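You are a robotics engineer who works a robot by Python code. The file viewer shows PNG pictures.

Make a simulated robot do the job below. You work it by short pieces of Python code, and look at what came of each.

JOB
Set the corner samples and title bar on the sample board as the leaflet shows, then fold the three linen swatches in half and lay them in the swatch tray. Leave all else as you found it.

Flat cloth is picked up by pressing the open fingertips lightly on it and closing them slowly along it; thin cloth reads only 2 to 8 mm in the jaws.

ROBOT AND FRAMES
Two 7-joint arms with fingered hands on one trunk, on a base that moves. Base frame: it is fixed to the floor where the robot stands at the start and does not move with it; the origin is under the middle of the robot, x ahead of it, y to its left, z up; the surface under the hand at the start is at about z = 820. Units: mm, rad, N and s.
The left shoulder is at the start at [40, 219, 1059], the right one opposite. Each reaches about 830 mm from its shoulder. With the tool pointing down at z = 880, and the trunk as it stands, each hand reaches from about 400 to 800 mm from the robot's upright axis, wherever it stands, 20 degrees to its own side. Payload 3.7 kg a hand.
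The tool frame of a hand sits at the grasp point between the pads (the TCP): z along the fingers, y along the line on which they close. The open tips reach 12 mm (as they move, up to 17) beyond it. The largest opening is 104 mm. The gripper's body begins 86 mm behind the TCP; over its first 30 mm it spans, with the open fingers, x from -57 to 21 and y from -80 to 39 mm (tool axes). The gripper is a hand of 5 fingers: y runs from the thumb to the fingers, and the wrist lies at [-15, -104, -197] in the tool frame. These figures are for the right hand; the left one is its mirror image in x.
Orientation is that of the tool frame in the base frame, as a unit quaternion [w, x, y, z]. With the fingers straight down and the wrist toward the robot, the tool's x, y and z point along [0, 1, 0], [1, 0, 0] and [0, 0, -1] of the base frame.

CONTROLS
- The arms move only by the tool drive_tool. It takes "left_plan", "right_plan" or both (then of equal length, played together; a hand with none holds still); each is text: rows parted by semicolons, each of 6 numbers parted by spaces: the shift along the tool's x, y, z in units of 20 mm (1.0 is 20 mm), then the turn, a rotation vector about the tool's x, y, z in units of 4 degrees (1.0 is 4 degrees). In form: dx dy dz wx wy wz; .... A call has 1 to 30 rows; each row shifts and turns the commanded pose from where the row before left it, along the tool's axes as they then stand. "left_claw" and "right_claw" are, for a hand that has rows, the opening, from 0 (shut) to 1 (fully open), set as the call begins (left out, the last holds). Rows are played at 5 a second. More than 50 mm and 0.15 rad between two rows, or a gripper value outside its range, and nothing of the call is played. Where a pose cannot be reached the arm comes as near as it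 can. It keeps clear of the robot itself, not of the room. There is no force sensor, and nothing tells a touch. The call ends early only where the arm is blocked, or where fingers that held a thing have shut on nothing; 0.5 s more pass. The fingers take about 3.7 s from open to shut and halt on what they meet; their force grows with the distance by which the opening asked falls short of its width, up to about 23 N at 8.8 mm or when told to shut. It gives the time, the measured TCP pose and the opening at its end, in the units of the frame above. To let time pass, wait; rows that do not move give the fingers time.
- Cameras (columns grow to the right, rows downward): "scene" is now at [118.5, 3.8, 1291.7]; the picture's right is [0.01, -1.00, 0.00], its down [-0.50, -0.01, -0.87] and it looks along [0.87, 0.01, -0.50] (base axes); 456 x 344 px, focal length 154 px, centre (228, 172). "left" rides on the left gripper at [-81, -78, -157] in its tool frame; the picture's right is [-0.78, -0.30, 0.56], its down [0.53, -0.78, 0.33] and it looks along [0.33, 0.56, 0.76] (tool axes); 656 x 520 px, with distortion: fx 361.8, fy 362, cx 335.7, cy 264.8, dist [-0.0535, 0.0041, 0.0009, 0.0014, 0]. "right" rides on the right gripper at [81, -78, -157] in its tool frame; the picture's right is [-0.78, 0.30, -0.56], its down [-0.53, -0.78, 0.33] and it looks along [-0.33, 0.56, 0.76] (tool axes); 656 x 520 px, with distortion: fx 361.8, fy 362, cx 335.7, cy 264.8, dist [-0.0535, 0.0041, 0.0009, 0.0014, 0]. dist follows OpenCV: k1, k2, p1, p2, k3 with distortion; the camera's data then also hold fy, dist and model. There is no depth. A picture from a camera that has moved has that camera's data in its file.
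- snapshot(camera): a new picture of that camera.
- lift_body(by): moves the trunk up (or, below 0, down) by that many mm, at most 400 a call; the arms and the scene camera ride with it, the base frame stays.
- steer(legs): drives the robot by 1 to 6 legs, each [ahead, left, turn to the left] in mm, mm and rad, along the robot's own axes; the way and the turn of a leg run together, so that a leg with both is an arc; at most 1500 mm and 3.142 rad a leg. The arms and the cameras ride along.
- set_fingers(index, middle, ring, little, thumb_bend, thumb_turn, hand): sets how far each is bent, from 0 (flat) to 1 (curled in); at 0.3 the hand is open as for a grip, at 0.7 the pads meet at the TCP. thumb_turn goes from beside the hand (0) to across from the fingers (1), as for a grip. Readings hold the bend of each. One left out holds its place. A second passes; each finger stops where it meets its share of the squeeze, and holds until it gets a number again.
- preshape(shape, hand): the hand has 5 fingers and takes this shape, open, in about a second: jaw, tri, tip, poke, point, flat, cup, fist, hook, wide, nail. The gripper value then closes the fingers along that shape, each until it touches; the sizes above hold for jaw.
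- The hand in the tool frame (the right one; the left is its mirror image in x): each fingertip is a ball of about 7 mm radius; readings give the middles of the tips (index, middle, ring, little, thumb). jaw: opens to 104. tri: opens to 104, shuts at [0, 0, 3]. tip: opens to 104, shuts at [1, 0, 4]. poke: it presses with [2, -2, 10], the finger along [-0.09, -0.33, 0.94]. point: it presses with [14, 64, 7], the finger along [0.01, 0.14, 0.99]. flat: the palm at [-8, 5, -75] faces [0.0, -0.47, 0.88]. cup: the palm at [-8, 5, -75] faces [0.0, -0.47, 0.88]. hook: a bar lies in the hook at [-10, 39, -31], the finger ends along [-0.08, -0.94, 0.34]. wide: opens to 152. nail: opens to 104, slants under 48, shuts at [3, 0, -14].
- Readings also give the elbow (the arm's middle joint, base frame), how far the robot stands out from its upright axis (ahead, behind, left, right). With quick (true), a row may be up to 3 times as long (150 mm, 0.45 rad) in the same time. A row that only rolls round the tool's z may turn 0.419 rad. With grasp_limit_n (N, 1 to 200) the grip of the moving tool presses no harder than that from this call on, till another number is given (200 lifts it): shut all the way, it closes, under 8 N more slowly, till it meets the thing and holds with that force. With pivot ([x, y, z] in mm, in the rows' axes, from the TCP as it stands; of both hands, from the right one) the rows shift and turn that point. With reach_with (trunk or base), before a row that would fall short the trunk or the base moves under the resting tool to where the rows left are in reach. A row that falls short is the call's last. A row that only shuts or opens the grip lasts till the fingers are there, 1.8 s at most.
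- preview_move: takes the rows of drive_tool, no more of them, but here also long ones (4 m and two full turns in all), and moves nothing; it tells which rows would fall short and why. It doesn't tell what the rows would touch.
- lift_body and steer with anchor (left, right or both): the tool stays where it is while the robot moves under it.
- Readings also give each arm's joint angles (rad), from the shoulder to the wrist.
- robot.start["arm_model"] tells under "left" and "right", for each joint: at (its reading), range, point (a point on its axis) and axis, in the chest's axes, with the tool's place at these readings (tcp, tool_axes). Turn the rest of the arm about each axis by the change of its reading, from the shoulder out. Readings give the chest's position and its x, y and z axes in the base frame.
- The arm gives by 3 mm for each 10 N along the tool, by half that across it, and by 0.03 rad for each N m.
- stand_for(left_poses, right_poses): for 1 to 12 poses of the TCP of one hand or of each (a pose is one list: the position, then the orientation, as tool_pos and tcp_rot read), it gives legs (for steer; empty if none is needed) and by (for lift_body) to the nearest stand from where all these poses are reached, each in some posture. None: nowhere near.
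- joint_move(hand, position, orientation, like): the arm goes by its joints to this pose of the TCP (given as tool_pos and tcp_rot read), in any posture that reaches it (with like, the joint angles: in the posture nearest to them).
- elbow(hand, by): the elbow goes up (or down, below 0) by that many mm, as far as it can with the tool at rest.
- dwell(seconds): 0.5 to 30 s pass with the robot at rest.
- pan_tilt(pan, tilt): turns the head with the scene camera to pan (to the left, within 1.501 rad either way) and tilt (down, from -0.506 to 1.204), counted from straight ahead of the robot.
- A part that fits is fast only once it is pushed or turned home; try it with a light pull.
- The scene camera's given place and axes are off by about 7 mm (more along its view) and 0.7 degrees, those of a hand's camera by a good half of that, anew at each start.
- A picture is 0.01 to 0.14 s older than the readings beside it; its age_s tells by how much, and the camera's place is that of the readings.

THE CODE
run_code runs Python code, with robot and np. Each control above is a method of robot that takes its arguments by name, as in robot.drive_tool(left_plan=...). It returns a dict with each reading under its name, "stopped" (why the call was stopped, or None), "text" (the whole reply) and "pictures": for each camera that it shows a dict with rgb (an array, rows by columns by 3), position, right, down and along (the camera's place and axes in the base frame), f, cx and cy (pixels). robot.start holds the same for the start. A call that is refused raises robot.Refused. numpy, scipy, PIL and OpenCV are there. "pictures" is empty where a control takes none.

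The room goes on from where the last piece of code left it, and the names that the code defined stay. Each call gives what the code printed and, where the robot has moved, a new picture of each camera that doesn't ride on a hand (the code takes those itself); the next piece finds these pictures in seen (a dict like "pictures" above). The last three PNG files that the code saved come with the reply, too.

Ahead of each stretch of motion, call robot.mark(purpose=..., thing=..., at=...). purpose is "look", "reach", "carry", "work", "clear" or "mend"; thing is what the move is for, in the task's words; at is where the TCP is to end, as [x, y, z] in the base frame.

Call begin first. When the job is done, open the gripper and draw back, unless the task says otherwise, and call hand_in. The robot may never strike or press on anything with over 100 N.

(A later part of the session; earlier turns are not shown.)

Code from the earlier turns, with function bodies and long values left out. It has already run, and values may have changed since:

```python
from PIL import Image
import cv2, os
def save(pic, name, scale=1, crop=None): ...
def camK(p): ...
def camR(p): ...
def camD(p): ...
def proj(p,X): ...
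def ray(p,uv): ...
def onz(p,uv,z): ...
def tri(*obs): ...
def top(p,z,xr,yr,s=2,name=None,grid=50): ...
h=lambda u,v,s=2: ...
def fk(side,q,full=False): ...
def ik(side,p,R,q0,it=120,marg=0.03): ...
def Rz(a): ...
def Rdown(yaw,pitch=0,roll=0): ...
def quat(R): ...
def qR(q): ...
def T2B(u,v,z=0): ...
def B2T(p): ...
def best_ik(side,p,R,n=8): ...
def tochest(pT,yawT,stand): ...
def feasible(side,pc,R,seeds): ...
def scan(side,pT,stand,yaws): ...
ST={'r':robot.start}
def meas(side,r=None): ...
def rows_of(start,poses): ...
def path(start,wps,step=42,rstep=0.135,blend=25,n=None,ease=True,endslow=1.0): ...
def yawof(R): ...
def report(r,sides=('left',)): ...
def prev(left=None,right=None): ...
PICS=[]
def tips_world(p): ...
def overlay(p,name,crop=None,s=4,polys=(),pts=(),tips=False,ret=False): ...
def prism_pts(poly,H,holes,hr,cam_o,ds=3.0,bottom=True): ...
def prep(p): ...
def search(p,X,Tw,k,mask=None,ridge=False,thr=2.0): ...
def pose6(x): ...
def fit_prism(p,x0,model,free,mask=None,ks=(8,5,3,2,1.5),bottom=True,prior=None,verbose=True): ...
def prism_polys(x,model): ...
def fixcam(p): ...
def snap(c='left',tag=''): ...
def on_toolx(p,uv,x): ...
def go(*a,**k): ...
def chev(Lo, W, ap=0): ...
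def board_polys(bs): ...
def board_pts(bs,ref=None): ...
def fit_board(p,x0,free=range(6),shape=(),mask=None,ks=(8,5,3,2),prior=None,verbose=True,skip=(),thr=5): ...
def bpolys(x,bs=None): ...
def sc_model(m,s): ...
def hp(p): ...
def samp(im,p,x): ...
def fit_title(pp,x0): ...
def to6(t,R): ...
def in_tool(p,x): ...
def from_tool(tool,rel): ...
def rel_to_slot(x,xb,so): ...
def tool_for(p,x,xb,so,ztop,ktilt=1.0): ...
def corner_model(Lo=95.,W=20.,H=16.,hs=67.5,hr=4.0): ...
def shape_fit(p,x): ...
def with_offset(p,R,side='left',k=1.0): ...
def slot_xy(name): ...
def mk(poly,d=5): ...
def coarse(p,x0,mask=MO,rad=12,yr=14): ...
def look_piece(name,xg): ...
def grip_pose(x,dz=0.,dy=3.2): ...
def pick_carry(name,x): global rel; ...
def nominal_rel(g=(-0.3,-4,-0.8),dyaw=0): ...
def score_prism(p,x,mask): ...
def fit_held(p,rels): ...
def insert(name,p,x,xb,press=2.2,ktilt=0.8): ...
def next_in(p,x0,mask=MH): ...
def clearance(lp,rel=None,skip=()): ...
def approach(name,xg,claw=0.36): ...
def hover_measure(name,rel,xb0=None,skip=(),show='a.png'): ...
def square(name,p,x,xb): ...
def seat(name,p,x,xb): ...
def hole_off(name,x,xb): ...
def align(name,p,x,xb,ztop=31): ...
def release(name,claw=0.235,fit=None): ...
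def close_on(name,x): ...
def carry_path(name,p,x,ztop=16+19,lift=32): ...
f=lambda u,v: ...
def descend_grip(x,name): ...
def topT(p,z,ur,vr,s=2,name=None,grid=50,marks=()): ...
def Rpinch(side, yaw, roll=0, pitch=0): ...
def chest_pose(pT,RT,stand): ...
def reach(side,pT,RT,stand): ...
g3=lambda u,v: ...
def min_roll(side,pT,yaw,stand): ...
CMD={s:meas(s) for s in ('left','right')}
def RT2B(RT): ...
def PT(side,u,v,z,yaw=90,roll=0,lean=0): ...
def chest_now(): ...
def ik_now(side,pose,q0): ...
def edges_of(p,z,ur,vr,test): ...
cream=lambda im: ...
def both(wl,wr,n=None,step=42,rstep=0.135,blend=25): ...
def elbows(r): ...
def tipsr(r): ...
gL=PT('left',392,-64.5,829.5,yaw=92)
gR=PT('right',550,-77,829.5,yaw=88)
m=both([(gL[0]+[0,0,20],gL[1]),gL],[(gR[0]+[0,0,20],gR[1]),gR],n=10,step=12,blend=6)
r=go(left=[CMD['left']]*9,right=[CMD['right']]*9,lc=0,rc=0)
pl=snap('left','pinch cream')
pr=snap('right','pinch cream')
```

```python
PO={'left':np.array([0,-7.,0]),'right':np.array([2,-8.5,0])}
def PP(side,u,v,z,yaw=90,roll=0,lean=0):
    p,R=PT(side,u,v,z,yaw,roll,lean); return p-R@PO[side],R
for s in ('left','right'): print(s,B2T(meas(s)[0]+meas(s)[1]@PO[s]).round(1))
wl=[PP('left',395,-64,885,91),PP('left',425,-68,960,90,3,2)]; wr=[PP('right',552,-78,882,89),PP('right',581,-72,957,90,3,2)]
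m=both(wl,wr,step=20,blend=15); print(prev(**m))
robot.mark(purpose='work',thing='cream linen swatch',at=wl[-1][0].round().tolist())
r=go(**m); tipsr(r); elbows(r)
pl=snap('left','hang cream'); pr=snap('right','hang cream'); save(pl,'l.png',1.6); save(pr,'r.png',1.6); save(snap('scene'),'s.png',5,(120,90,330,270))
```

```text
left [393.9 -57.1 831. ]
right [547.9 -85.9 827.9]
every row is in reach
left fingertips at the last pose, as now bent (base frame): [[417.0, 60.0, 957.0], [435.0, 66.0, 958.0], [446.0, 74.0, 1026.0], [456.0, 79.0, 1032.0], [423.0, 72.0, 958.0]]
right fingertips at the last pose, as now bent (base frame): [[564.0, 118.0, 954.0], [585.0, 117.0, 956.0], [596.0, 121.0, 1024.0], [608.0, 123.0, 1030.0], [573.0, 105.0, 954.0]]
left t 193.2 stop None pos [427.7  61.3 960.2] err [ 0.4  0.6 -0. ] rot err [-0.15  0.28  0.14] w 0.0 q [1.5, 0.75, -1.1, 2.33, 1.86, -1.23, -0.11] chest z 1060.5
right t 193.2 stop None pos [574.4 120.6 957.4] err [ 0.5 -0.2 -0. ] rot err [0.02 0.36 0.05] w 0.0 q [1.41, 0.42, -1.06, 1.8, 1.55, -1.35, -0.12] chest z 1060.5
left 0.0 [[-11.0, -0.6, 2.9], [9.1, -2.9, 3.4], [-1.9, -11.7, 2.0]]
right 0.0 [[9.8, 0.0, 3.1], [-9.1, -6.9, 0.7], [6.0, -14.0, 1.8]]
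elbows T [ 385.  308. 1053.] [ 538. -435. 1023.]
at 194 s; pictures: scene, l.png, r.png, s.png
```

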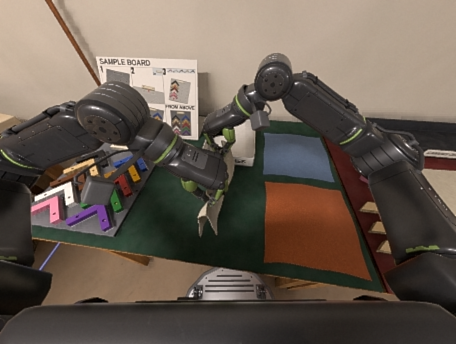

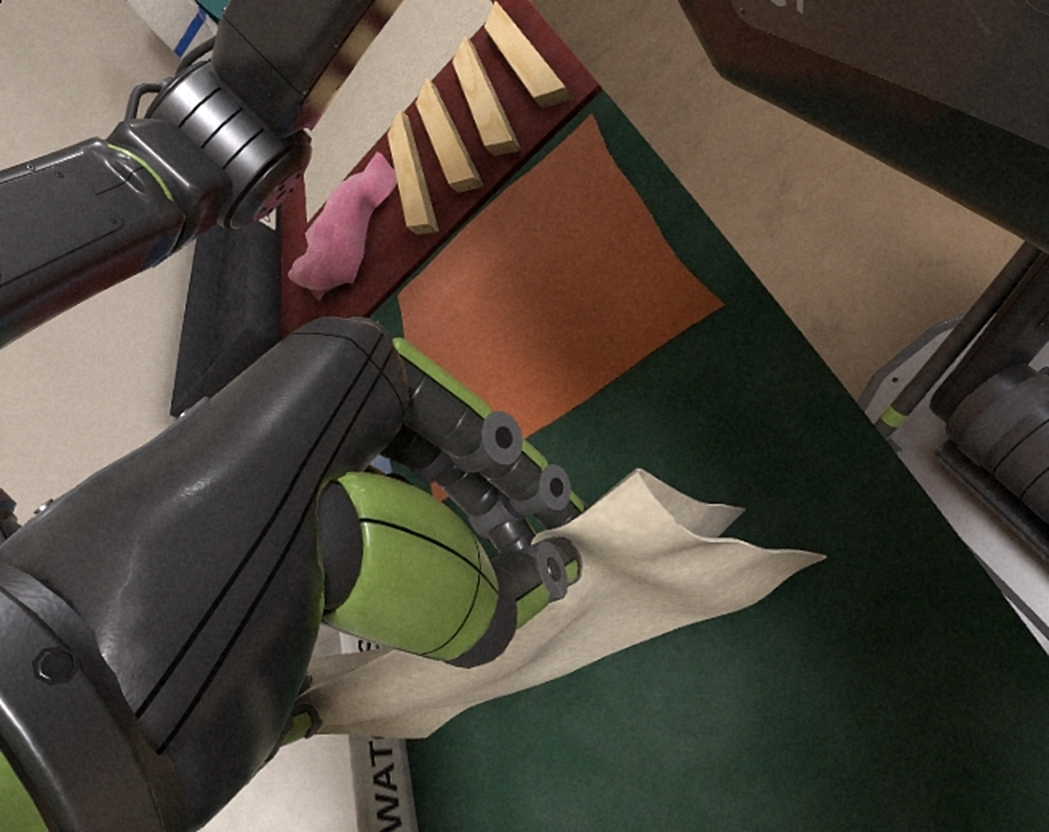

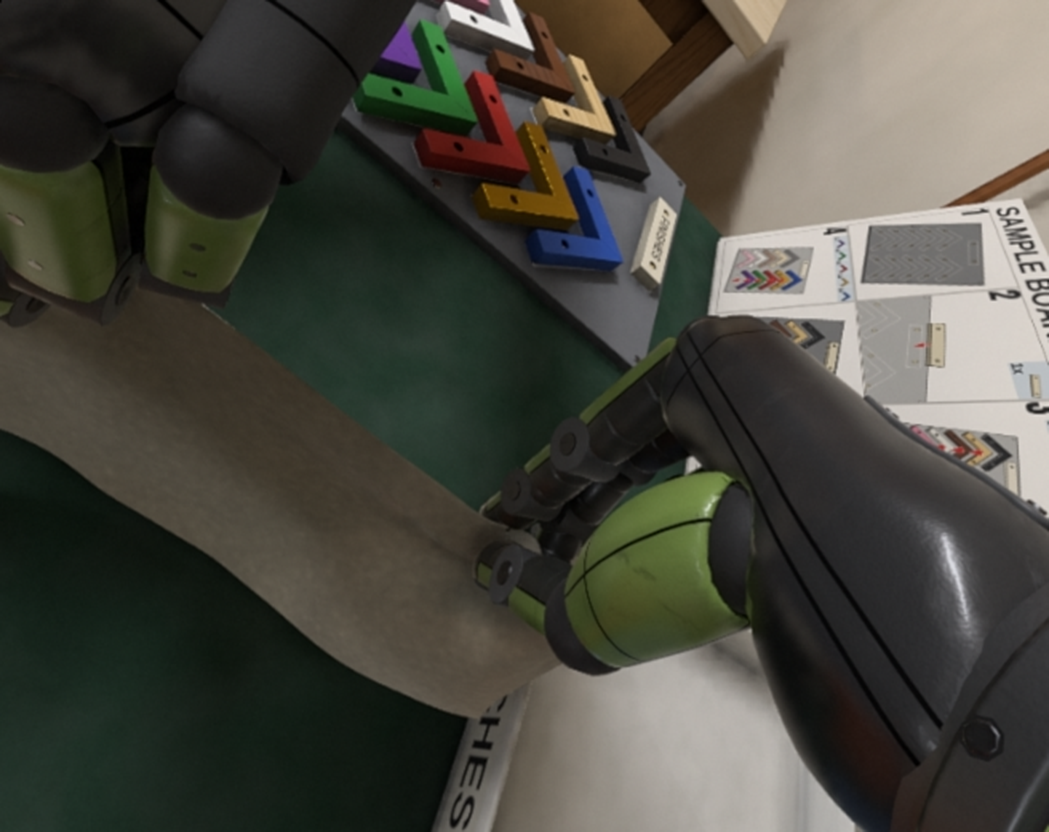

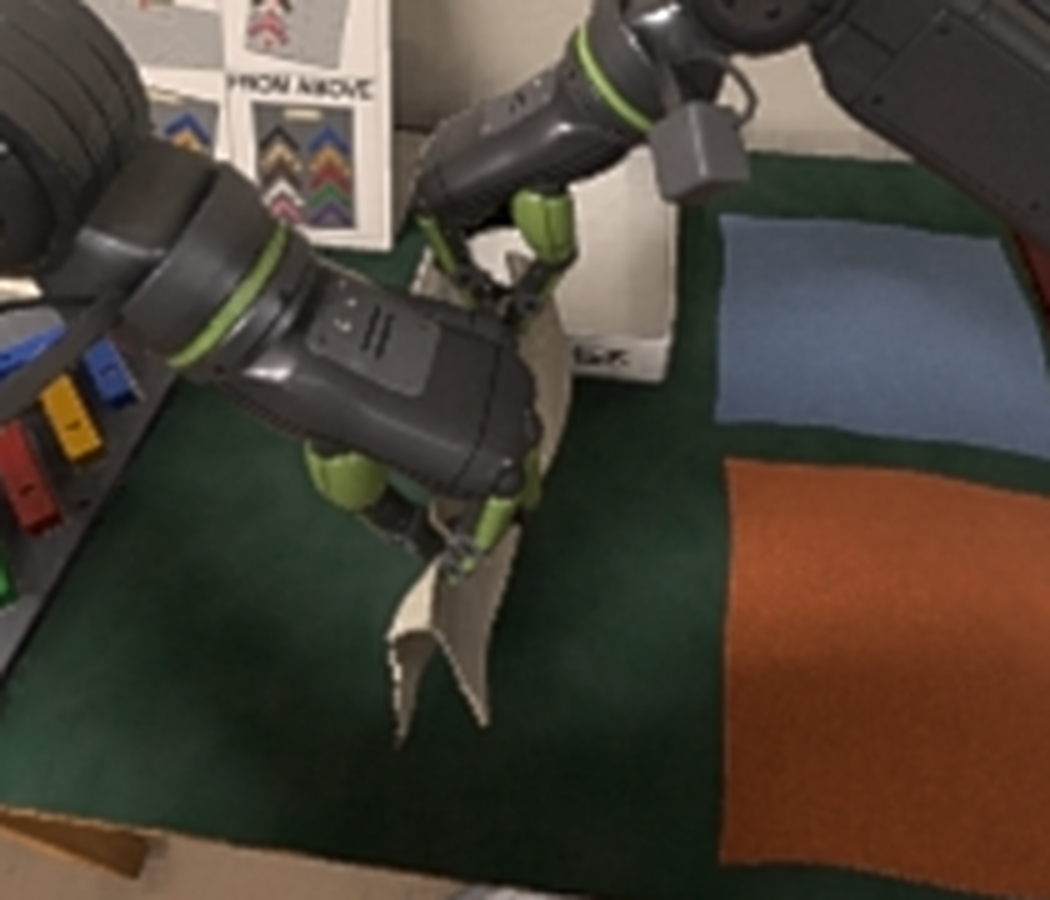

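```python
sc=PICS[-1]; g5=lambda u,v:((u+.5)/5-.5+120,(v+.5)/5-.5+90)
for nm,a,b in (('left half',(826,557),(399,748)),('right half',(745,508),(487,727)),('crest',(638,469),(432,630))):
    X,e=tri((pl,h(*a,1.6)),(sc,g5(*b))); print(nm,B2T(X).round(),e)
def on_v(p,uv,v):
    o=B2T(p['position']); d=B2T(ray(p,uv)[0]); return (o+d*(v-o[1])/d[1]).round()
print([on_v(pr,h(*uv,1.6),-92).tolist() for uv in [(0,430),(200,550),(350,675),(470,715),(555,668)]])
print([on_v(pl,h(*uv,1.6),-48).tolist() for uv in [(430,737),(500,695),(620,648),(740,612)]])
```

```text
left half [365. -49. 862.] [2.8, 2.8]
right half [386. -89. 845.] [2.4, 2.4]
crest [387. -73. 961.] [1.7, 1.7]
[[431.0, -92.0, 869.0], [506.0, -92.0, 851.0], [625.0, -92.0, 729.0], [688.0, -92.0, 778.0], [625.0, -92.0, 933.0]]
[[563.0, -48.0, 890.0], [506.0, -48.0, 901.0], [452.0, -48.0, 882.0], [408.0, -48.0, 845.0]]
at 194 s; pictures: none, as the robot has not moved
```

```python
def hand_gap(Lp,Rp):
    cam=Rp[0]+Rp[1]@(np.array([81,-78,-157])-12*np.array([-.33,.56,.76])); q=Lp[1].T@(cam-Lp[0]); out=[]
    for lo,hi in (([-24,-50,-95],[58,41,-40]),([-24,-80,-130],[58,15,-90]),([-25,-130,-220],[55,-30,-130])):
        out.append(np.linalg.norm(np.maximum(0,np.maximum(np.array(lo)-q,q-np.array(hi))))-30)
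    return round(min(out))
UN,UF=735,891
def pair(uc,v,z,rl,rr,lean=9,yl=90,yr=90,sp=156,dz=-2.5):
    return PP('left',uc-sp/2,v,z,yl,rl,lean),PP('right',uc+sp/2,v,z+dz,yr,rr,lean)
print('gap now',hand_gap(CMD['left'],CMD['right']))
for rl,rr,lean in ((30,30,0),(30,30,9),(15,32,9),(15,32,14),(20,34,12),(10,34,14)):
    a,b=pair(813,-42,846,rl,rr,lean); qa,ea=ik_now('left',a,ST['r']['left_joint angles']); qb,eb=ik_now('right',b,ST['r']['right_joint angles'])
    print(rl,rr,lean,'gap',hand_gap(a,b),round(ea),qa.round(2),round(eb),qb.round(2))
```

```text
gap now 41
30 30 0 gap -2 0 [ 1.27  0.5  -1.23  1.48  1.48 -0.95 -1.03] 22 [ 1.46 -0.16 -1.04  0.19  1.49 -0.87 -1.47]
30 30 9 gap 33 0 [ 1.2   0.52 -1.14  1.42  1.67 -0.93 -1.26] 5 [ 1.46 -0.17 -0.88  0.08  1.64 -0.9  -1.76]
15 32 9 gap 34 0 [ 1.28  0.4  -1.14  1.16  1.81 -1.16 -1.23] 1 [ 1.44 -0.14 -0.9   0.13  1.63 -0.88 -1.73]
15 32 14 gap 50 0 [ 1.24  0.41 -1.1   1.13  1.89 -1.16 -1.32] 2 [ 1.42 -0.11 -0.84  0.13  1.7  -0.91 -1.84]
20 34 12 gap 43 0 [ 1.23  0.45 -1.11  1.24  1.82 -1.08 -1.3 ] 0 [ 1.36 -0.04 -0.91  0.34  1.63 -0.86 -1.69]
10 34 14 gap 49 0 [ 1.27  0.36 -1.11  1.03  1.92 -1.23 -1.3 ] 0 [ 1.37 -0.05 -0.88  0.3   1.67 -0.87 -1.76]
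at 194 s; pictures: none, as the robot has not moved
```

```python
UC=806
w=[pair(560,-105,983,5,10,5),pair(770,-203,983,14,27,11),pair(UC,-210,945,15,30,12)]
m=both([a for a,b in w],[b for a,b in w],step=32,blend=40); print(len(m['left']),min(hand_gap(a,b) for a,b in zip(m['left'],m['right']))); txt=prev(**m); print(txt)
w2=w+[pair(UC,-165,935,15,31,12),pair(UC,-115,898,15,32,12),pair(UC,-78,870,15,33,12),pair(UC,-42,846,15,34,12)]
print(prev(**both([a for a,b in w2],[b for a,b in w2],step=42,blend=20)))
if 'every row' in txt:
    robot.mark(purpose='carry',thing='cream linen swatch',at=w2[-1][0][0].round().tolist())
    r=go(**m); tipsr(r); elbows(r)
    pl=snap('left','carry cream'); pr=snap('right','carry cream'); save(pl,'l.png',1.6); save(pr,'r.png',1.6); save(snap('scene'),'s.png',6,(160,60,350,210))
```

```text
13 32
every row is in reach
left fingertips at the last pose, as now bent (base frame): [[749.0, 17.0, 941.0], [767.0, 25.0, 945.0], [761.0, 39.0, 1014.0], [770.0, 45.0, 1021.0], [755.0, 29.0, 942.0]]
right fingertips at the last pose, as now bent (base frame): [[897.0, 81.0, 937.0], [914.0, 79.0, 947.0], [900.0, 63.0, 1012.0], [908.0, 63.0, 1022.0], [905.0, 69.0, 938.0]]
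every row is in reach
left fingertips at the last pose, as now bent (base frame): [[697.0, 177.0, 842.0], [715.0, 185.0, 846.0], [709.0, 199.0, 914.0], [718.0, 205.0, 922.0], [703.0, 189.0, 843.0]]
right fingertips at the last pose, as now bent (base frame): [[845.0, 241.0, 838.0], [862.0, 239.0, 849.0], [843.0, 221.0, 912.0], [851.0, 220.0, 923.0], [853.0, 229.0, 839.0]]
left t 197.7 stop None pos [760.3  18.6 946. ] err [ 1.3 -1.3 -0.4] rot err [0.31 0.01 0.21] w 0.0 q [1.48, 0.05, -1.16, 1.06, 1.74, -1.1, -0.93] chest z 1060.0
right t 197.7 stop None pos [904.   81.5 943.9] err [ 0.3 -1.7 -1.1] rot err [-0.03  0.02  0.03] w 0.0 q [1.4, 0.4, -0.84, 0.79, 1.65, -1.2, -1.48] chest z 1060.0
left 0.0 [[-11.0, -0.6, 2.9], [9.1, -2.9, 3.4], [-1.9, -11.7, 2.0]]
right 0.0 [[9.8, 0.0, 3.1], [-10.3, -8.0, -0.1], [5.7, -12.5, 1.5]]
elbows T [ 486.  115. 1038.] [ 540. -430. 1022.]
at 199 s; pictures: scene, l.png, r.png, s.png
```

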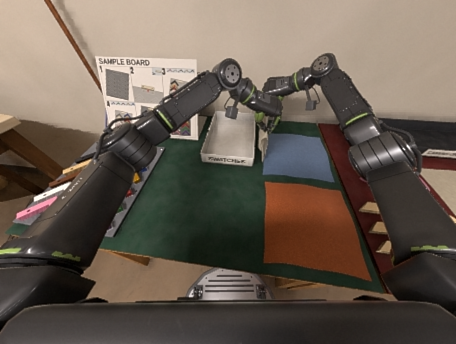

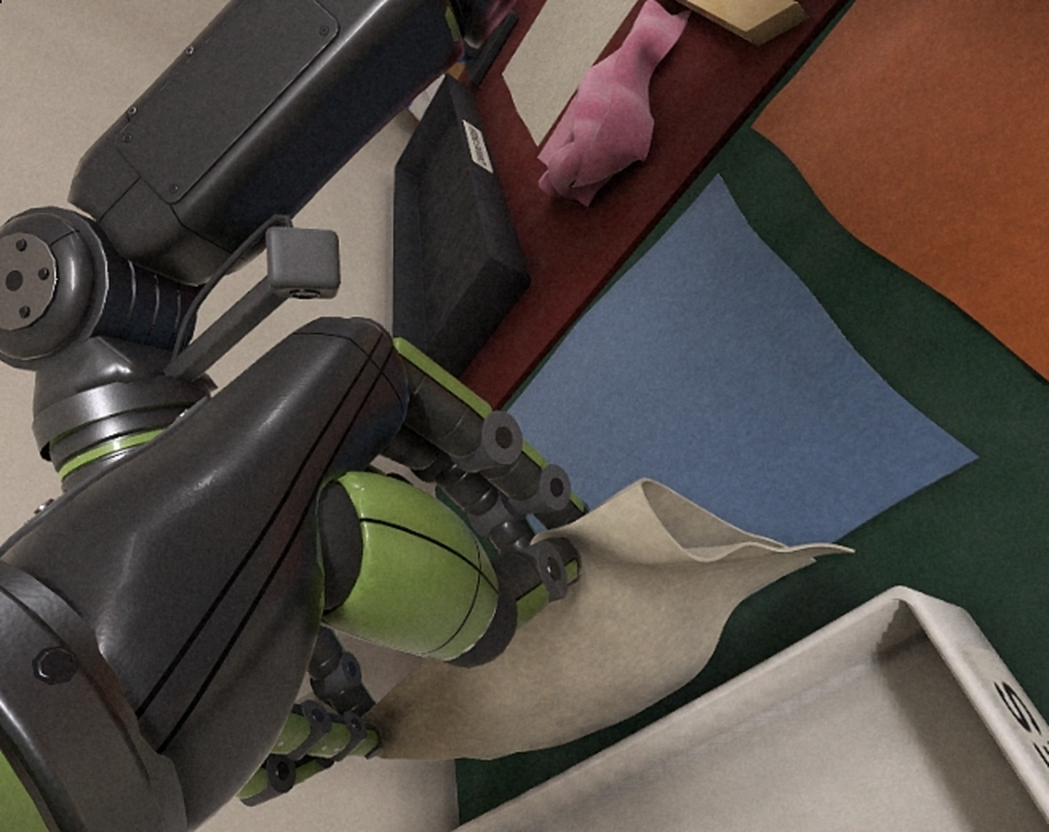

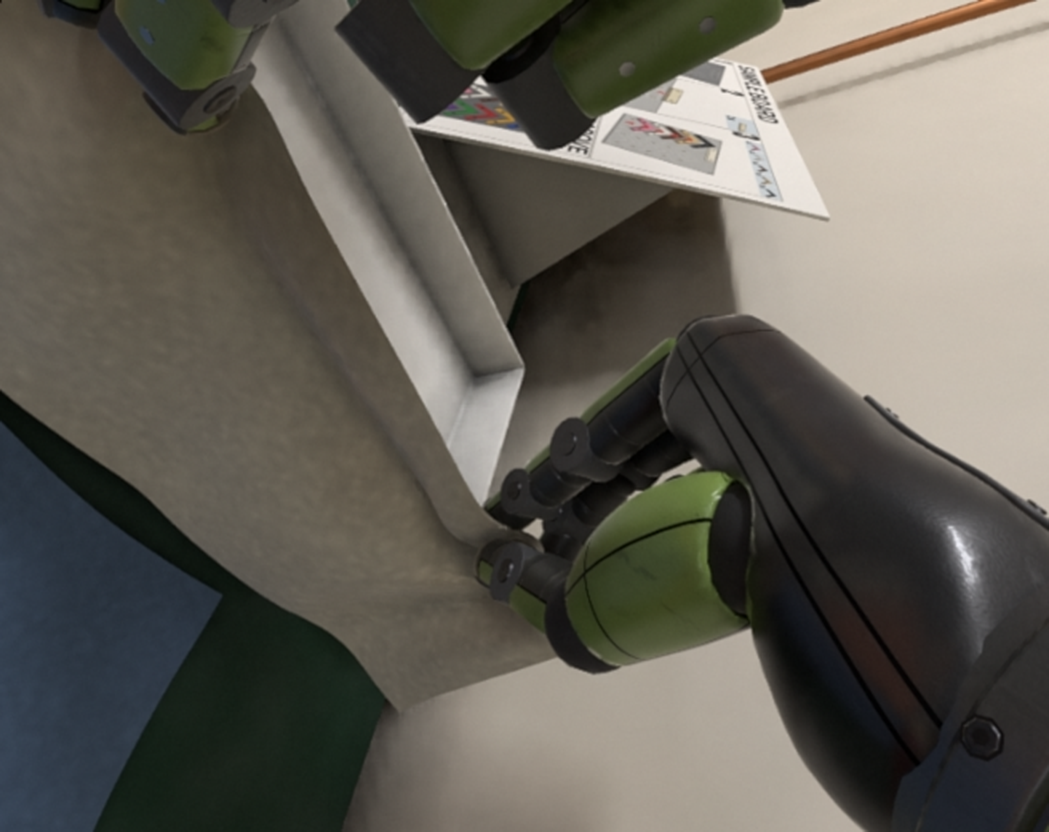

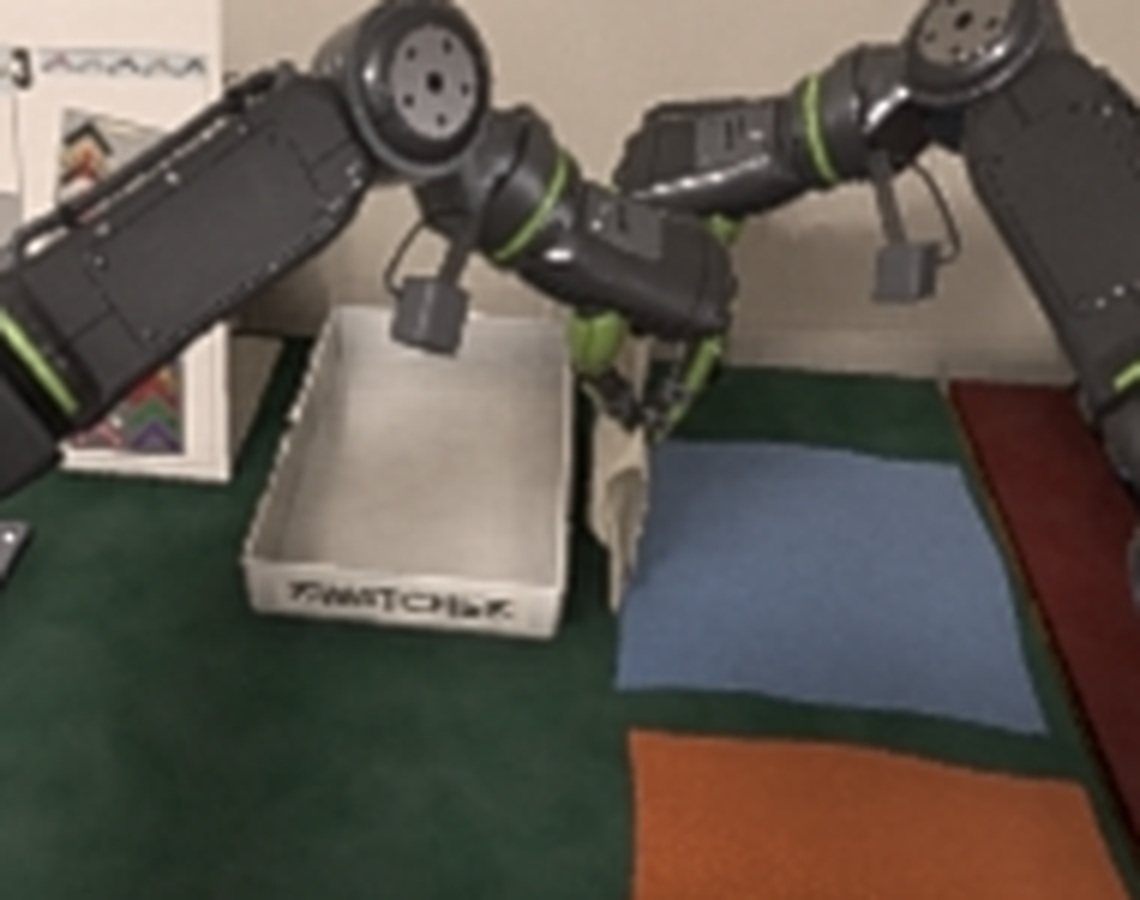

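```python
sc=PICS[-1]; g6=lambda u,v:((u+.5)/6-.5+160,(v+.5)/6-.5+60)
X,e=tri((pl,h(853,550,1.6)),(sc,g6(616,612))); print('near corner',B2T(X).round(),e)
for v in (-205,-215): print(v,on_v(pl,h(853,550,1.6),v),on_v(pl,h(815,560,1.6),v),'crest',on_v(pl,h(645,480,1.6),v),'far',on_v(pr,h(400,712,1.6),v))
print('tray near right top (L)',B2T(onz(pl,h(900,590,1.6),864)).round(),'far left top (R)',B2T(onz(pr,h(522,366,1.6),864)).round(),'far left floor',B2T(onz(pr,h(472,378,1.6),823)).round())
print('tray inner floor corner (L)',B2T(onz(pl,h(875,652,1.6),823)).round())
```

```text
near corner [ 679. -207.  835.] [3.3, 3.3]
-205 [ 678. -205.  833.] [ 689. -205.  844.] crest [ 684. -205.  944.] far [1046. -205.  791.]
-215 [ 685. -215.  810.] [ 697. -215.  822.] crest [ 691. -215.  932.] far [1018. -215.  813.]
tray near right top (L) [ 664. -173.  864.] far left top (R) [961.   4. 864.] far left floor [962.   3. 823.]
tray inner floor corner (L) [ 695. -173.  823.]
at 199 s; pictures: none, as the robot has not moved
```

```python
print('blue far-left by R',B2T(onz(pr,h(220,595,1.6),820)).round(),'blue near-left by L',B2T(onz(pl,h(979,457,1.6),820)).round(),'near-right',B2T(onz(pl,h(719,174,1.6),820)).round())
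for z in (864,858,852): print(z,B2T(onz(pr,h(522,366,1.6),z)).round(),B2T(onz(pr,h(420,150,1.6),z)).round())
def pair(uc,v,z,rl,rr,lean=9,yl=90,yr=90,sp=156,dz=-2.5,dv=0):
    return PP('left',uc-sp/2,v,z,yl,rl,lean),PP('right',uc+sp/2,v+dv,z+dz,yr,rr,lean)
w2=[pair(UC,-165,936,15,31,12,dv=-2),pair(UC,-118,900,15,32,12,dv=-4),pair(UC,-80,871,15,33,12,dv=-6),pair(UC,-42,848,15,34,12,dv=-7)]
m=both([a for a,b in w2],[b for a,b in w2],step=19,blend=14); txt=prev(**m); print(len(m['left']),txt)
if 'every row' in txt:
    r=go(**m); tipsr(r); elbows(r)
    pl=snap('left','lay cream'); pr=snap('right','lay cream'); save(pl,'l.png',1.6); save(pr,'r.png',1.6); save(snap('scene'),'s.png',6,(160,60,350,210))
```

```text
blue far-left by R [ 878. -226.  820.] blue near-left by L [ 625. -214.  820.] near-right [ 620. -465.  820.]
864 [961.   4. 864.] [806.  10. 864.]
858 [969.  15. 858.] [809.  22. 858.]
852 [977.  27. 852.] [811.  35. 852.]
12 every row is in reach
left fingertips at the last pose, as now bent (base frame): [[698.0, 177.0, 844.0], [715.0, 184.0, 849.0], [709.0, 199.0, 917.0], [718.0, 205.0, 924.0], [703.0, 189.0, 845.0]]
right fingertips at the last pose, as now bent (base frame): [[847.0, 234.0, 840.0], [865.0, 231.0, 852.0], [845.0, 215.0, 914.0], [853.0, 214.0, 925.0], [855.0, 223.0, 840.0]]
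left t 201.5 stop None pos [707.6 180.  849.1] err [ 0.8  0.4 -0.3] rot err [-0.11 -0.2   0.05] w 0.0 q [1.24, 0.42, -1.09, 1.2, 1.82, -1.16, -1.24] chest z 1059.7
right t 201.5 stop None pos [853.  236.7 847.6] err [-0.5  0.5 -0.5] rot err [ 0.04  0.19 -0.05] w 0.0 q [1.3, 0.05, -0.92, 0.57, 1.55, -0.86, -1.54] chest z 1059.7
left 0.0 [[-9.9, -1.1, 3.1], [9.1, -2.0, 2.6], [-1.9, -11.7, 2.0]]
right 0.0 [[9.8, 0.0, 3.1], [-10.3, -8.0, -0.1], [5.7, -12.5, 1.5]]
elbows T [436. 224. 972.] [ 538. -320.  988.]
at 202 s; pictures: scene, l.png, r.png, s.png
```

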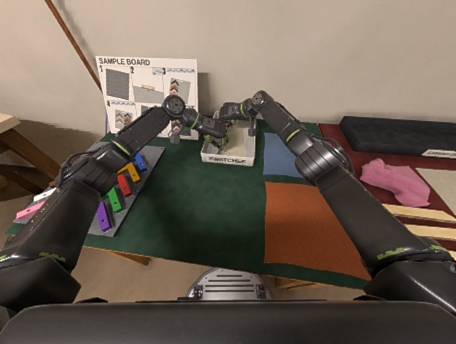

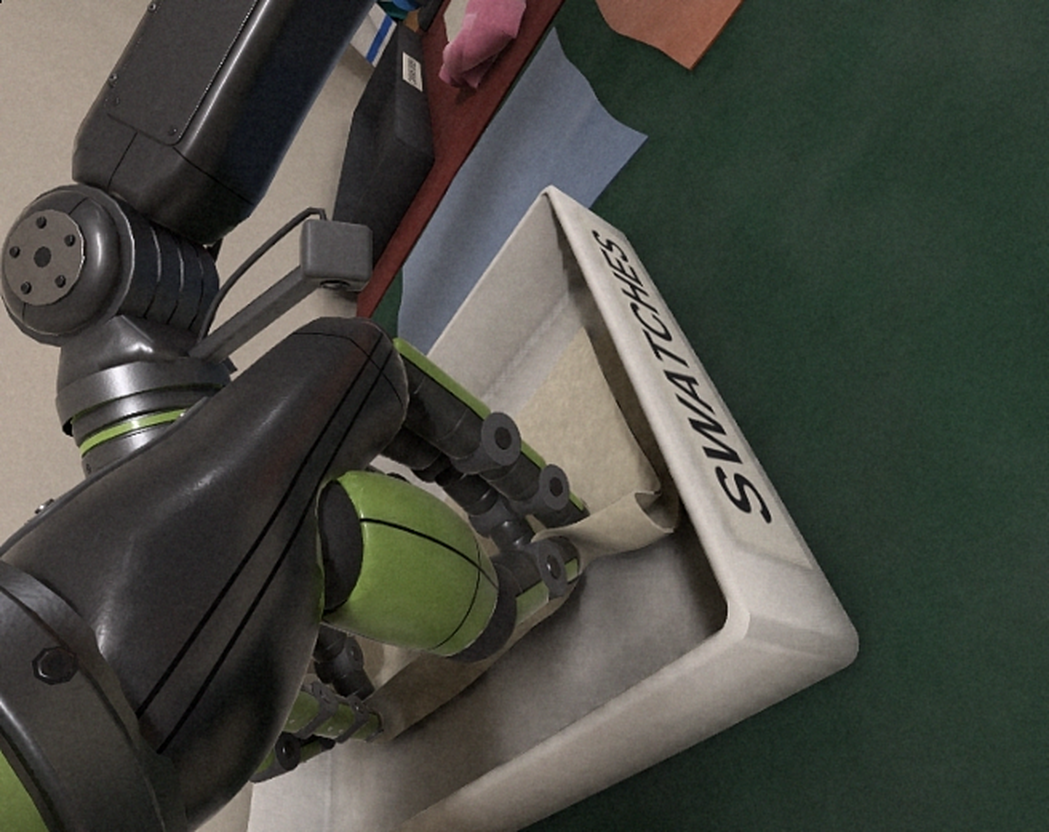

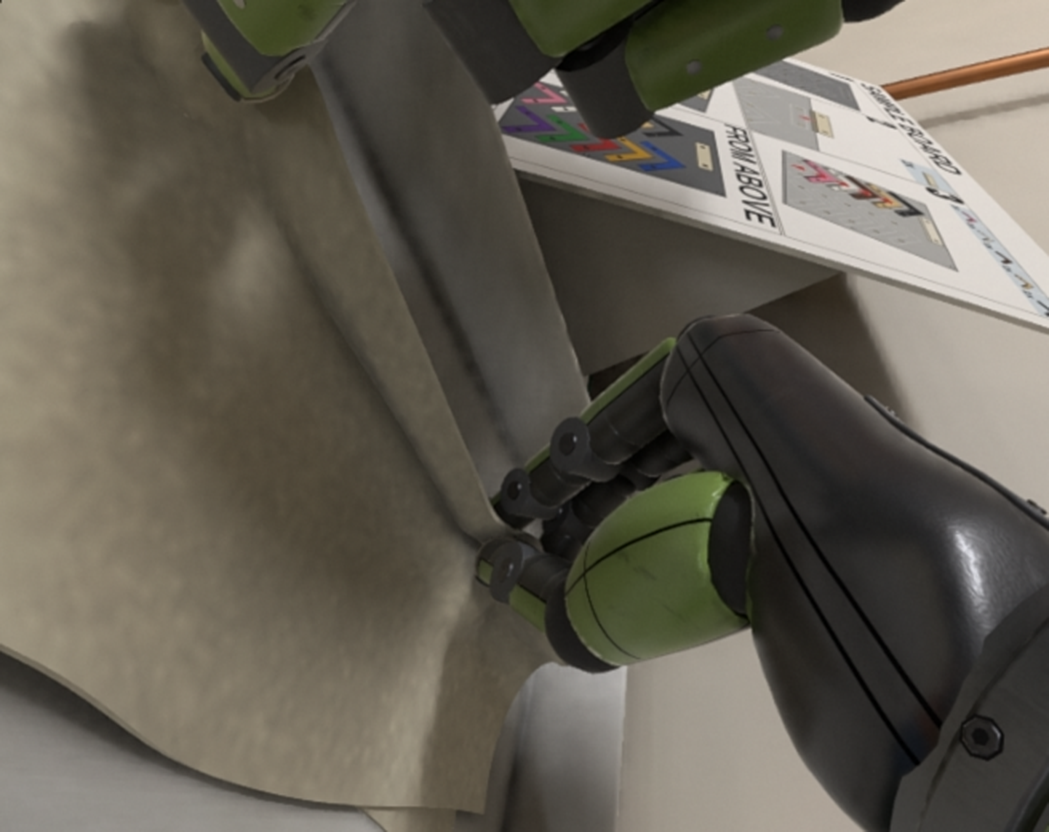

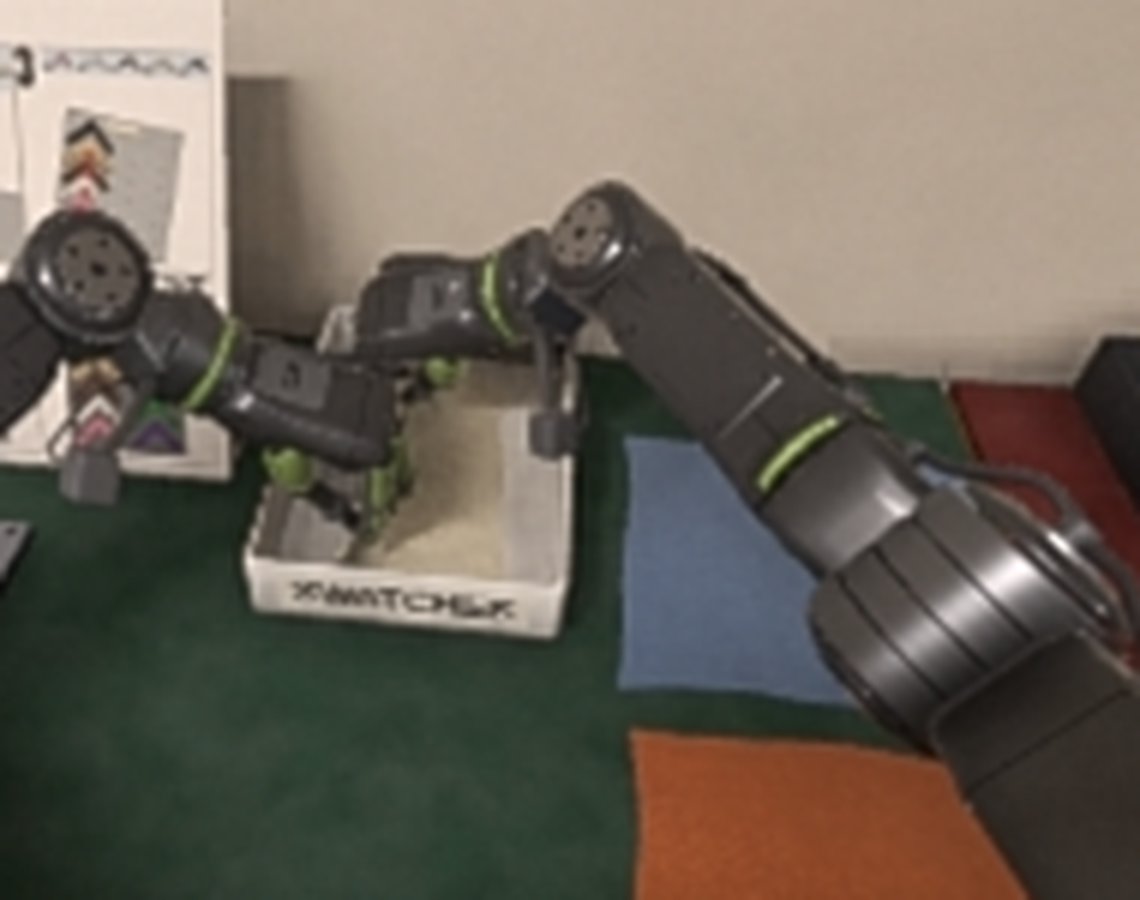

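```python
sc=PICS[-1]; save(sc,'s.png',14,(205,105,275,165))
q=dict(pr); q['rgb']=(255*(pr['rgb']/255.)**0.7).astype(np.uint8)
tr=lambda z:[T2B(*c,z) for c in [(666,17),(958,17),(958,-171),(666,-171),(666,17)]]
overlay(q,'r.png',(100,320,420,520),4,polys=[tr(823)[1:3],tr(864)[1:3]])
for z in (826,840,864): print(z,[B2T(onz(pr,h(*uv,1.6),z)).round().tolist() for uv in [(0,650),(200,770),(365,808),(485,812),(385,830)]])
```

```text
826 [[784.0, -132.0, 826.0], [824.0, -134.0, 826.0], [874.0, -126.0, 826.0], [940.0, -111.0, 826.0], [885.0, -128.0, 826.0]]
840 [[777.0, -135.0, 840.0], [811.0, -136.0, 840.0], [854.0, -130.0, 840.0], [910.0, -117.0, 840.0], [863.0, -132.0, 840.0]]
864 [[766.0, -139.0, 864.0], [789.0, -140.0, 864.0], [818.0, -136.0, 864.0], [857.0, -127.0, 864.0], [825.0, -137.0, 864.0]]
at 202 s; pictures: s.png, r.png
```

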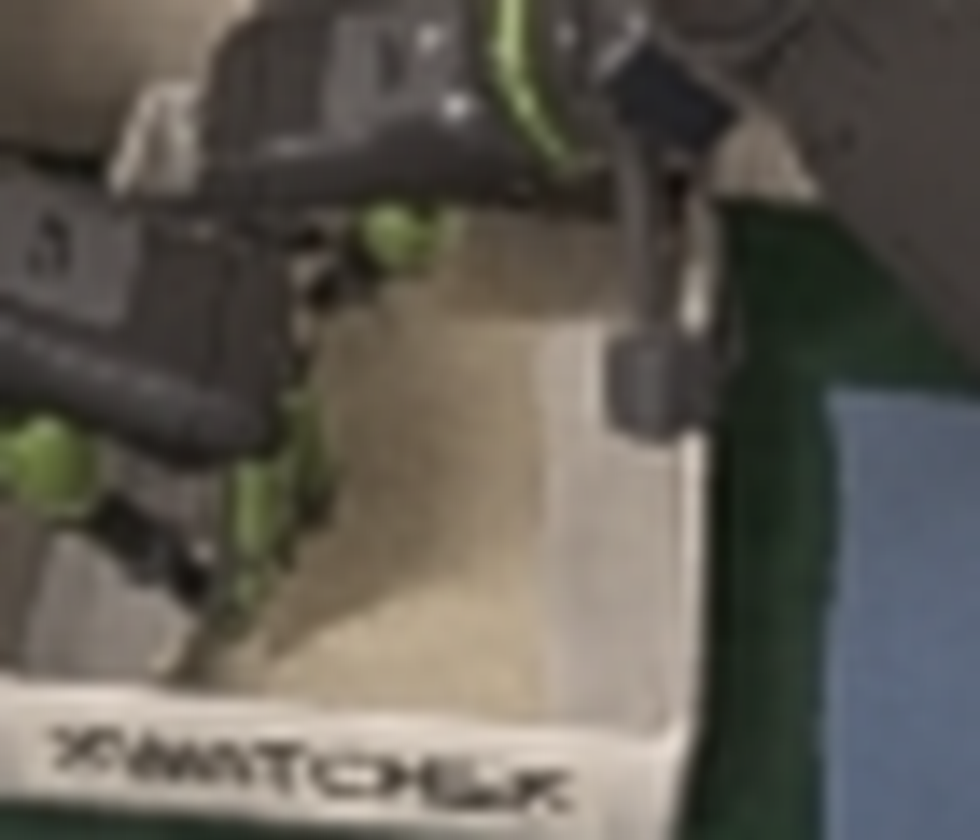

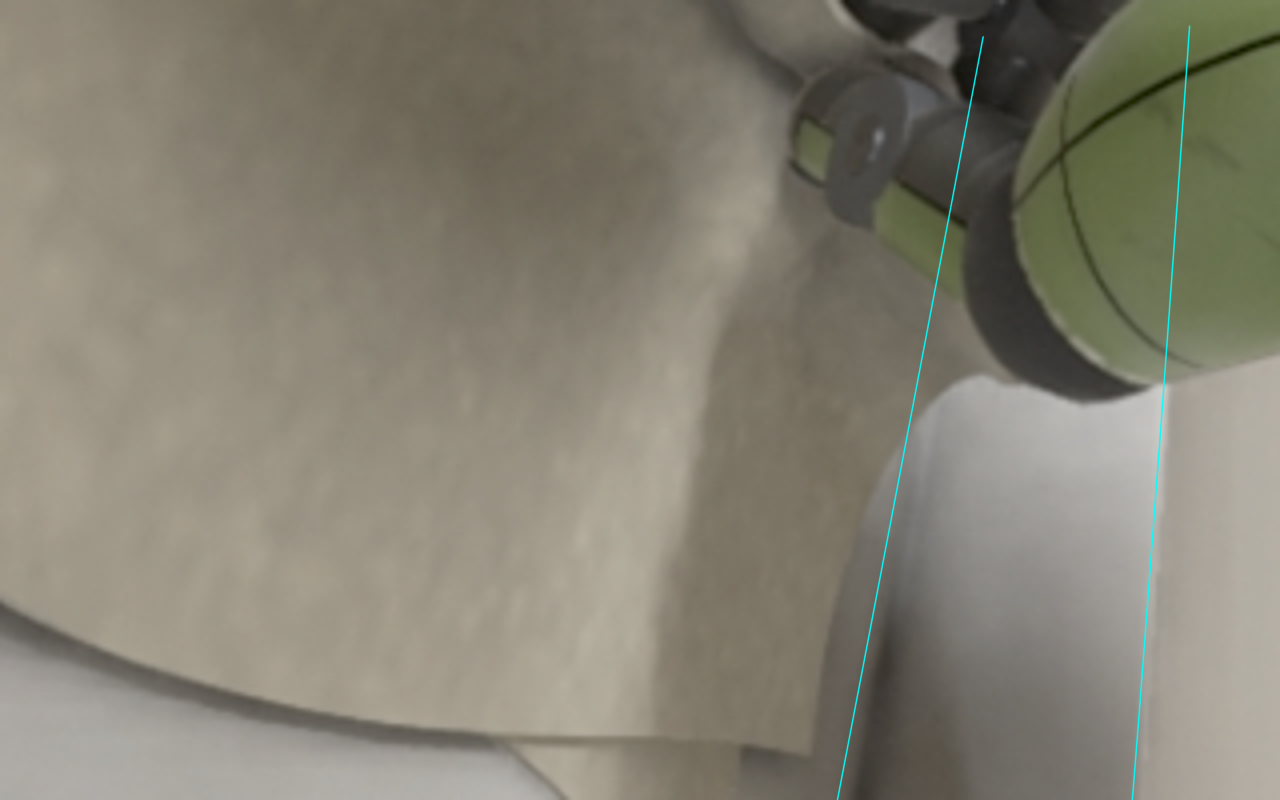

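```python
robot.mark(purpose='clear',thing='cream linen swatch',at=(CMD['left'][0]+[0,0,70]).round().tolist())
r=go(left=[CMD['left']],right=[CMD['right']],lc=0.27,rc=0.27); tipsr(r)
pr=snap('right','rel cream'); save(pr,'r0.png',1.4)
w=[pair(UC,-46,885,15,34,12,dv=-7),pair(UC-8,-95,935,15,32,12,dv=-4)]
m=both([a for a,b in w],[b for a,b in w],step=25,blend=20); txt=prev(**m)
if 'every row' in txt:
    r=go(**m); elbows(r)
    pl=snap('left','after cream'); pr=snap('right','after cream'); sc=snap('scene')
    Image.fromarray(np.hstack([topT(pl,828,(640,990),(-200,50),2.2),topT(pr,824,(640,990),(-200,50),2.2)])).save('a.png'); save(pr,'r.png',1.4)
else: print(txt)
```

```text
left t 203.5 stop None pos [706.8 180.1 849. ] err [ 0.   0.5 -0.4] rot err [-0.01 -0.05  0.04] w 29.6 q [1.24, 0.42, -1.09, 1.21, 1.82, -1.16, -1.24] chest z 1059.7
right t 203.5 stop None pos [853.3 235.7 847.7] err [-0.2 -0.5 -0.4] rot err [-0.02 -0.04 -0.12] w 29.0 q [1.3, 0.06, -0.92, 0.58, 1.55, -0.86, -1.53] chest z 1059.7
left 29.6 [[-9.4, 20.8, 3.1], [9.0, 21.0, 3.3], [-0.4, -21.5, 3.0]]
right 29.0 [[7.7, 21.0, 4.2], [-8.8, 21.1, 4.7], [0.2, -22.2, 2.6]]
left t 205.8 stop None pos [715.8 126.6 936.2] err [ 0.1 -0.2 -0.2] rot err [0.09 0.08 0.05] w 29.6 q [1.4, 0.34, -1.1, 1.25, 1.81, -1.19, -1.02] chest z 1060.0
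right t 205.8 stop None pos [861.2 186.5 934.8] err [-0.3  0.3 -0.3] rot err [-0.01  0.21  0.17] w 29.0 q [1.41, 0.22, -0.95, 0.78, 1.58, -1.02, -1.35] chest z 1060.0
elbows T [ 458.  202. 1018.] [ 547. -373. 1021.]
at 206 s; pictures: scene, r0.png, a.png, r.png
```

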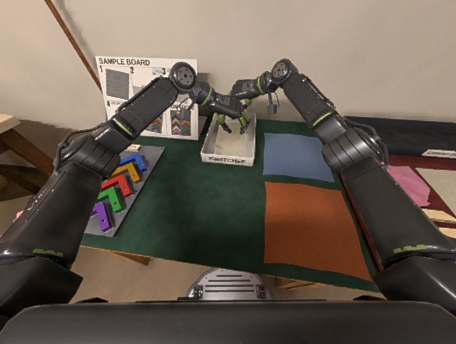

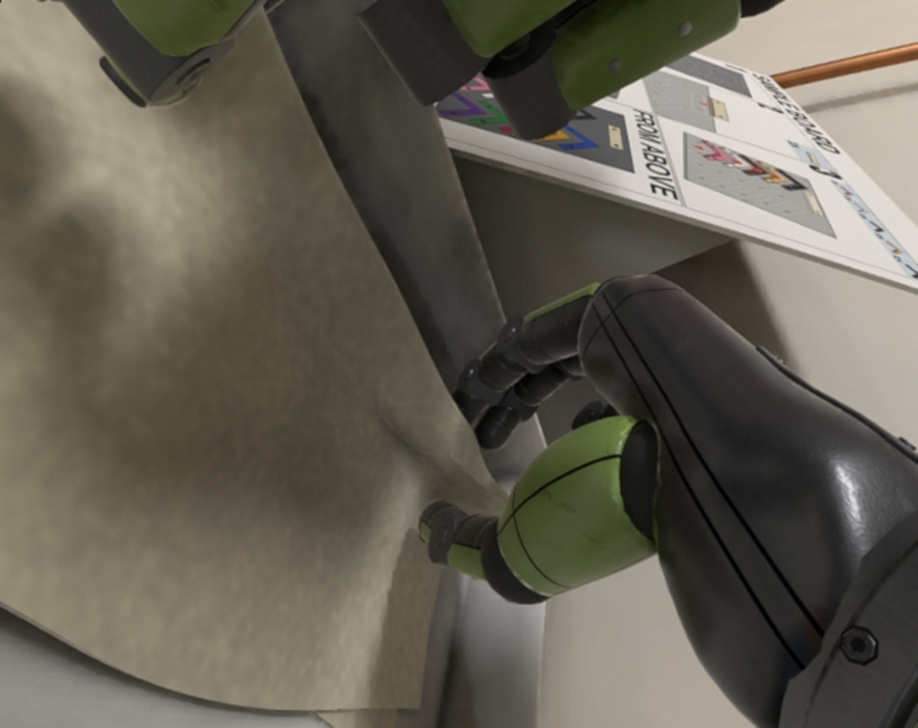

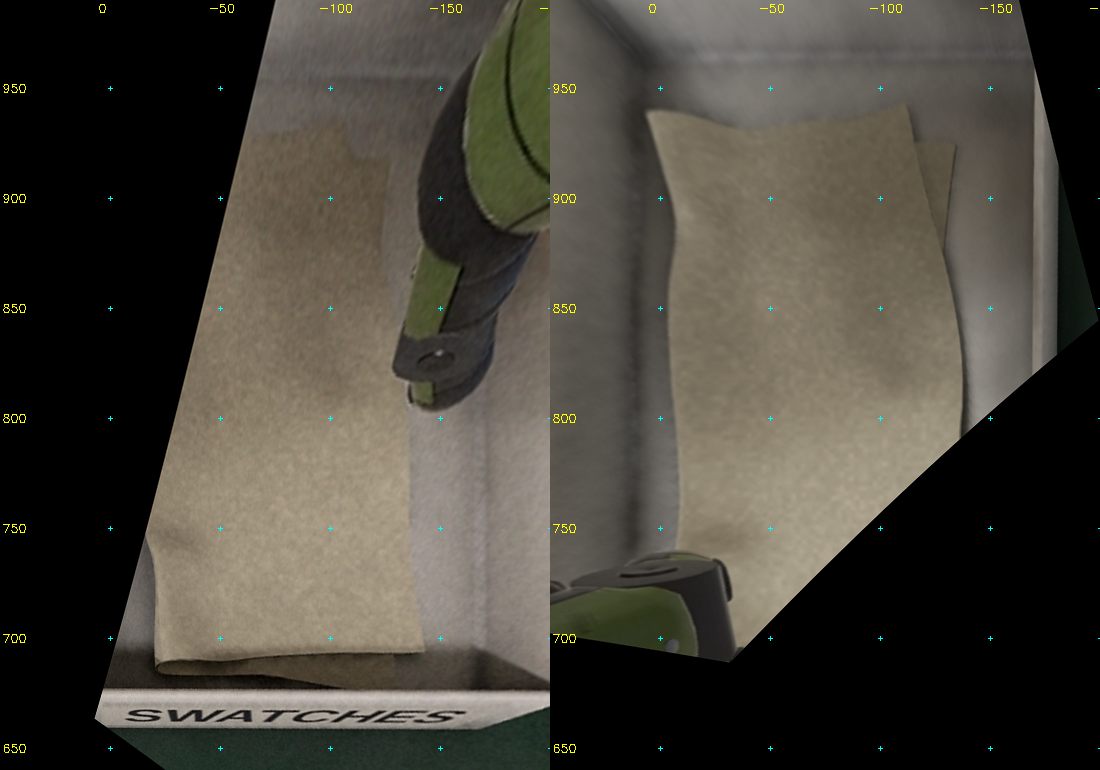

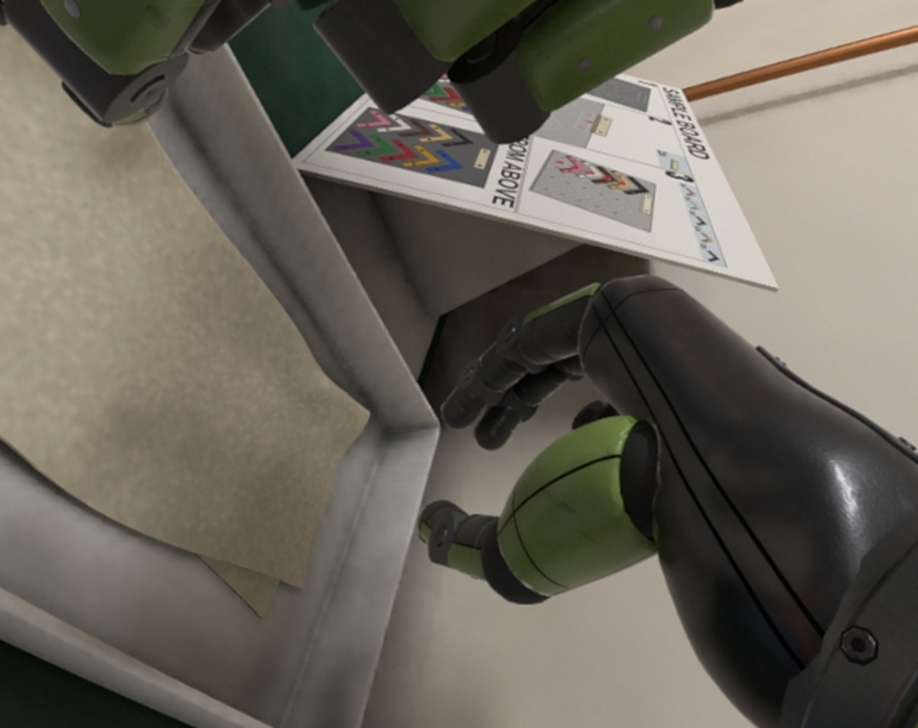

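```python
def corners(p,z,ur,vr,test):
    im=topT(p,z,ur,vr,2,None,0).astype(float); m=cv2.morphologyEx(test(im).astype(np.uint8),cv2.MORPH_OPEN,np.ones((2,2),np.uint8))
    n,lab,st,_=cv2.connectedComponentsWithStats(m); m=lab==(1+st[1:,4].argmax()); i,j=np.where(m); U=ur[1]-i/2; V=vr[1]-j/2
    return np.array([[U[k],V[k]] for k in [(U+V).argmax(),(U-V).argmax(),(-U+V).argmax(),(-U-V).argmax()]]),m.sum()/4
blue=lambda im:(im[...,2]>im[...,0]+12)&(im[...,2]>im[...,1]+5)&(im[...,2]>55)
orng=lambda im:(im[...,0]>1.5*im[...,1])&(im[...,1]>1.25*im[...,2])&(im[...,0]>70)
for q in PICS:
    if q['tag'] in ('park','board done','stand2','pre cream','hang cream','carry cream','after cream','pinch cream'):
        z=820 if q['cam']=='left' else 818
        for nm,ur,t_ in (('blue',(605,900),blue),('orange',(322,612),orng)):
            try:
                C,A=corners(q,z,ur,(-478,-195),t_)
                if A>38000: print(q['tag'],q['cam'],nm,C.round(1).tolist(),round(A))
            except Exception: pass
for side,u in (('left',671),('right',827)):
    for lean in (0,5):
        for roll in (0,4,8,12):
            q,e=ik_now(side,PT(side,u,-342,830,90,roll,lean),ST['r'][side+'_joint angles']); print(side,lean,roll,round(e),q.round(2))
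```

```text
park right blue [[878.5, -327.0], [864.0, -468.5], [623.5, -215.5], [619.0, -462.5]] 56290
park right orange [[592.0, -223.5], [583.0, -468.0], [342.0, -213.0], [337.0, -462.5]] 61493
board done left blue [[874.0, -233.0], [872.0, -462.0], [627.0, -213.5], [631.0, -451.0]] 59082
stand2 right blue [[877.5, -225.5], [860.0, -471.5], [626.0, -215.5], [632.5, -413.5]] 50962
hang cream left orange [[496.5, -221.0], [579.0, -462.5], [340.5, -213.5], [336.5, -461.0]] 51041
carry cream left blue [[809.0, -323.5], [865.0, -471.5], [625.0, -214.5], [620.5, -468.0]] 42700
after cream left blue [[877.5, -225.5], [869.0, -466.0], [625.5, -216.5], [622.0, -469.5]] 52824
left 0 0 7 [ 1.5  -0.35 -1.57  0.68  1.96 -1.02 -0.81]
left 0 4 0 [ 1.48 -0.35 -1.51  0.71  1.83 -1.02 -0.79]
left 0 8 0 [ 1.4  -0.32 -1.38  0.83  1.57 -1.04 -0.71]
left 0 12 0 [ 1.4  -0.28 -1.41  0.93  1.5  -0.99 -0.64]
left 5 0 0 [ 1.38 -0.35 -1.3   0.66  1.72 -1.1  -0.85]
left 5 4 0 [ 1.37 -0.3  -1.32  0.78  1.66 -1.04 -0.79]
left 5 8 0 [ 1.36 -0.26 -1.35  0.89  1.59 -0.98 -0.74]
left 5 12 0 [ 1.36 -0.23 -1.38  0.98  1.52 -0.93 -0.69]
right 0 0 2 [ 1.48  0.33 -1.01  0.13  1.68 -1.6  -1.64]
right 0 4 0 [ 1.38  0.49 -0.99  0.52  1.7  -1.52 -1.49]
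right 0 8 0 [ 1.32  0.57 -0.97  0.71  1.69 -1.45 -1.44]
right 0 12 0 [ 1.28  0.63 -0.96  0.84  1.69 -1.38 -1.41]
right 5 0 7 [ 1.45  0.37 -0.96  0.18  1.72 -1.6  -1.64]
right 5 4 0 [ 1.37  0.48 -0.95  0.44  1.75 -1.54 -1.56]
right 5 8 0 [ 1.3   0.57 -0.93  0.65  1.75 -1.46 -1.51]
right 5 12 0 [ 1.25  0.63 -0.91  0.79  1.75 -1.39 -1.48]
at 206 s; pictures: none, as the robot has not moved
```

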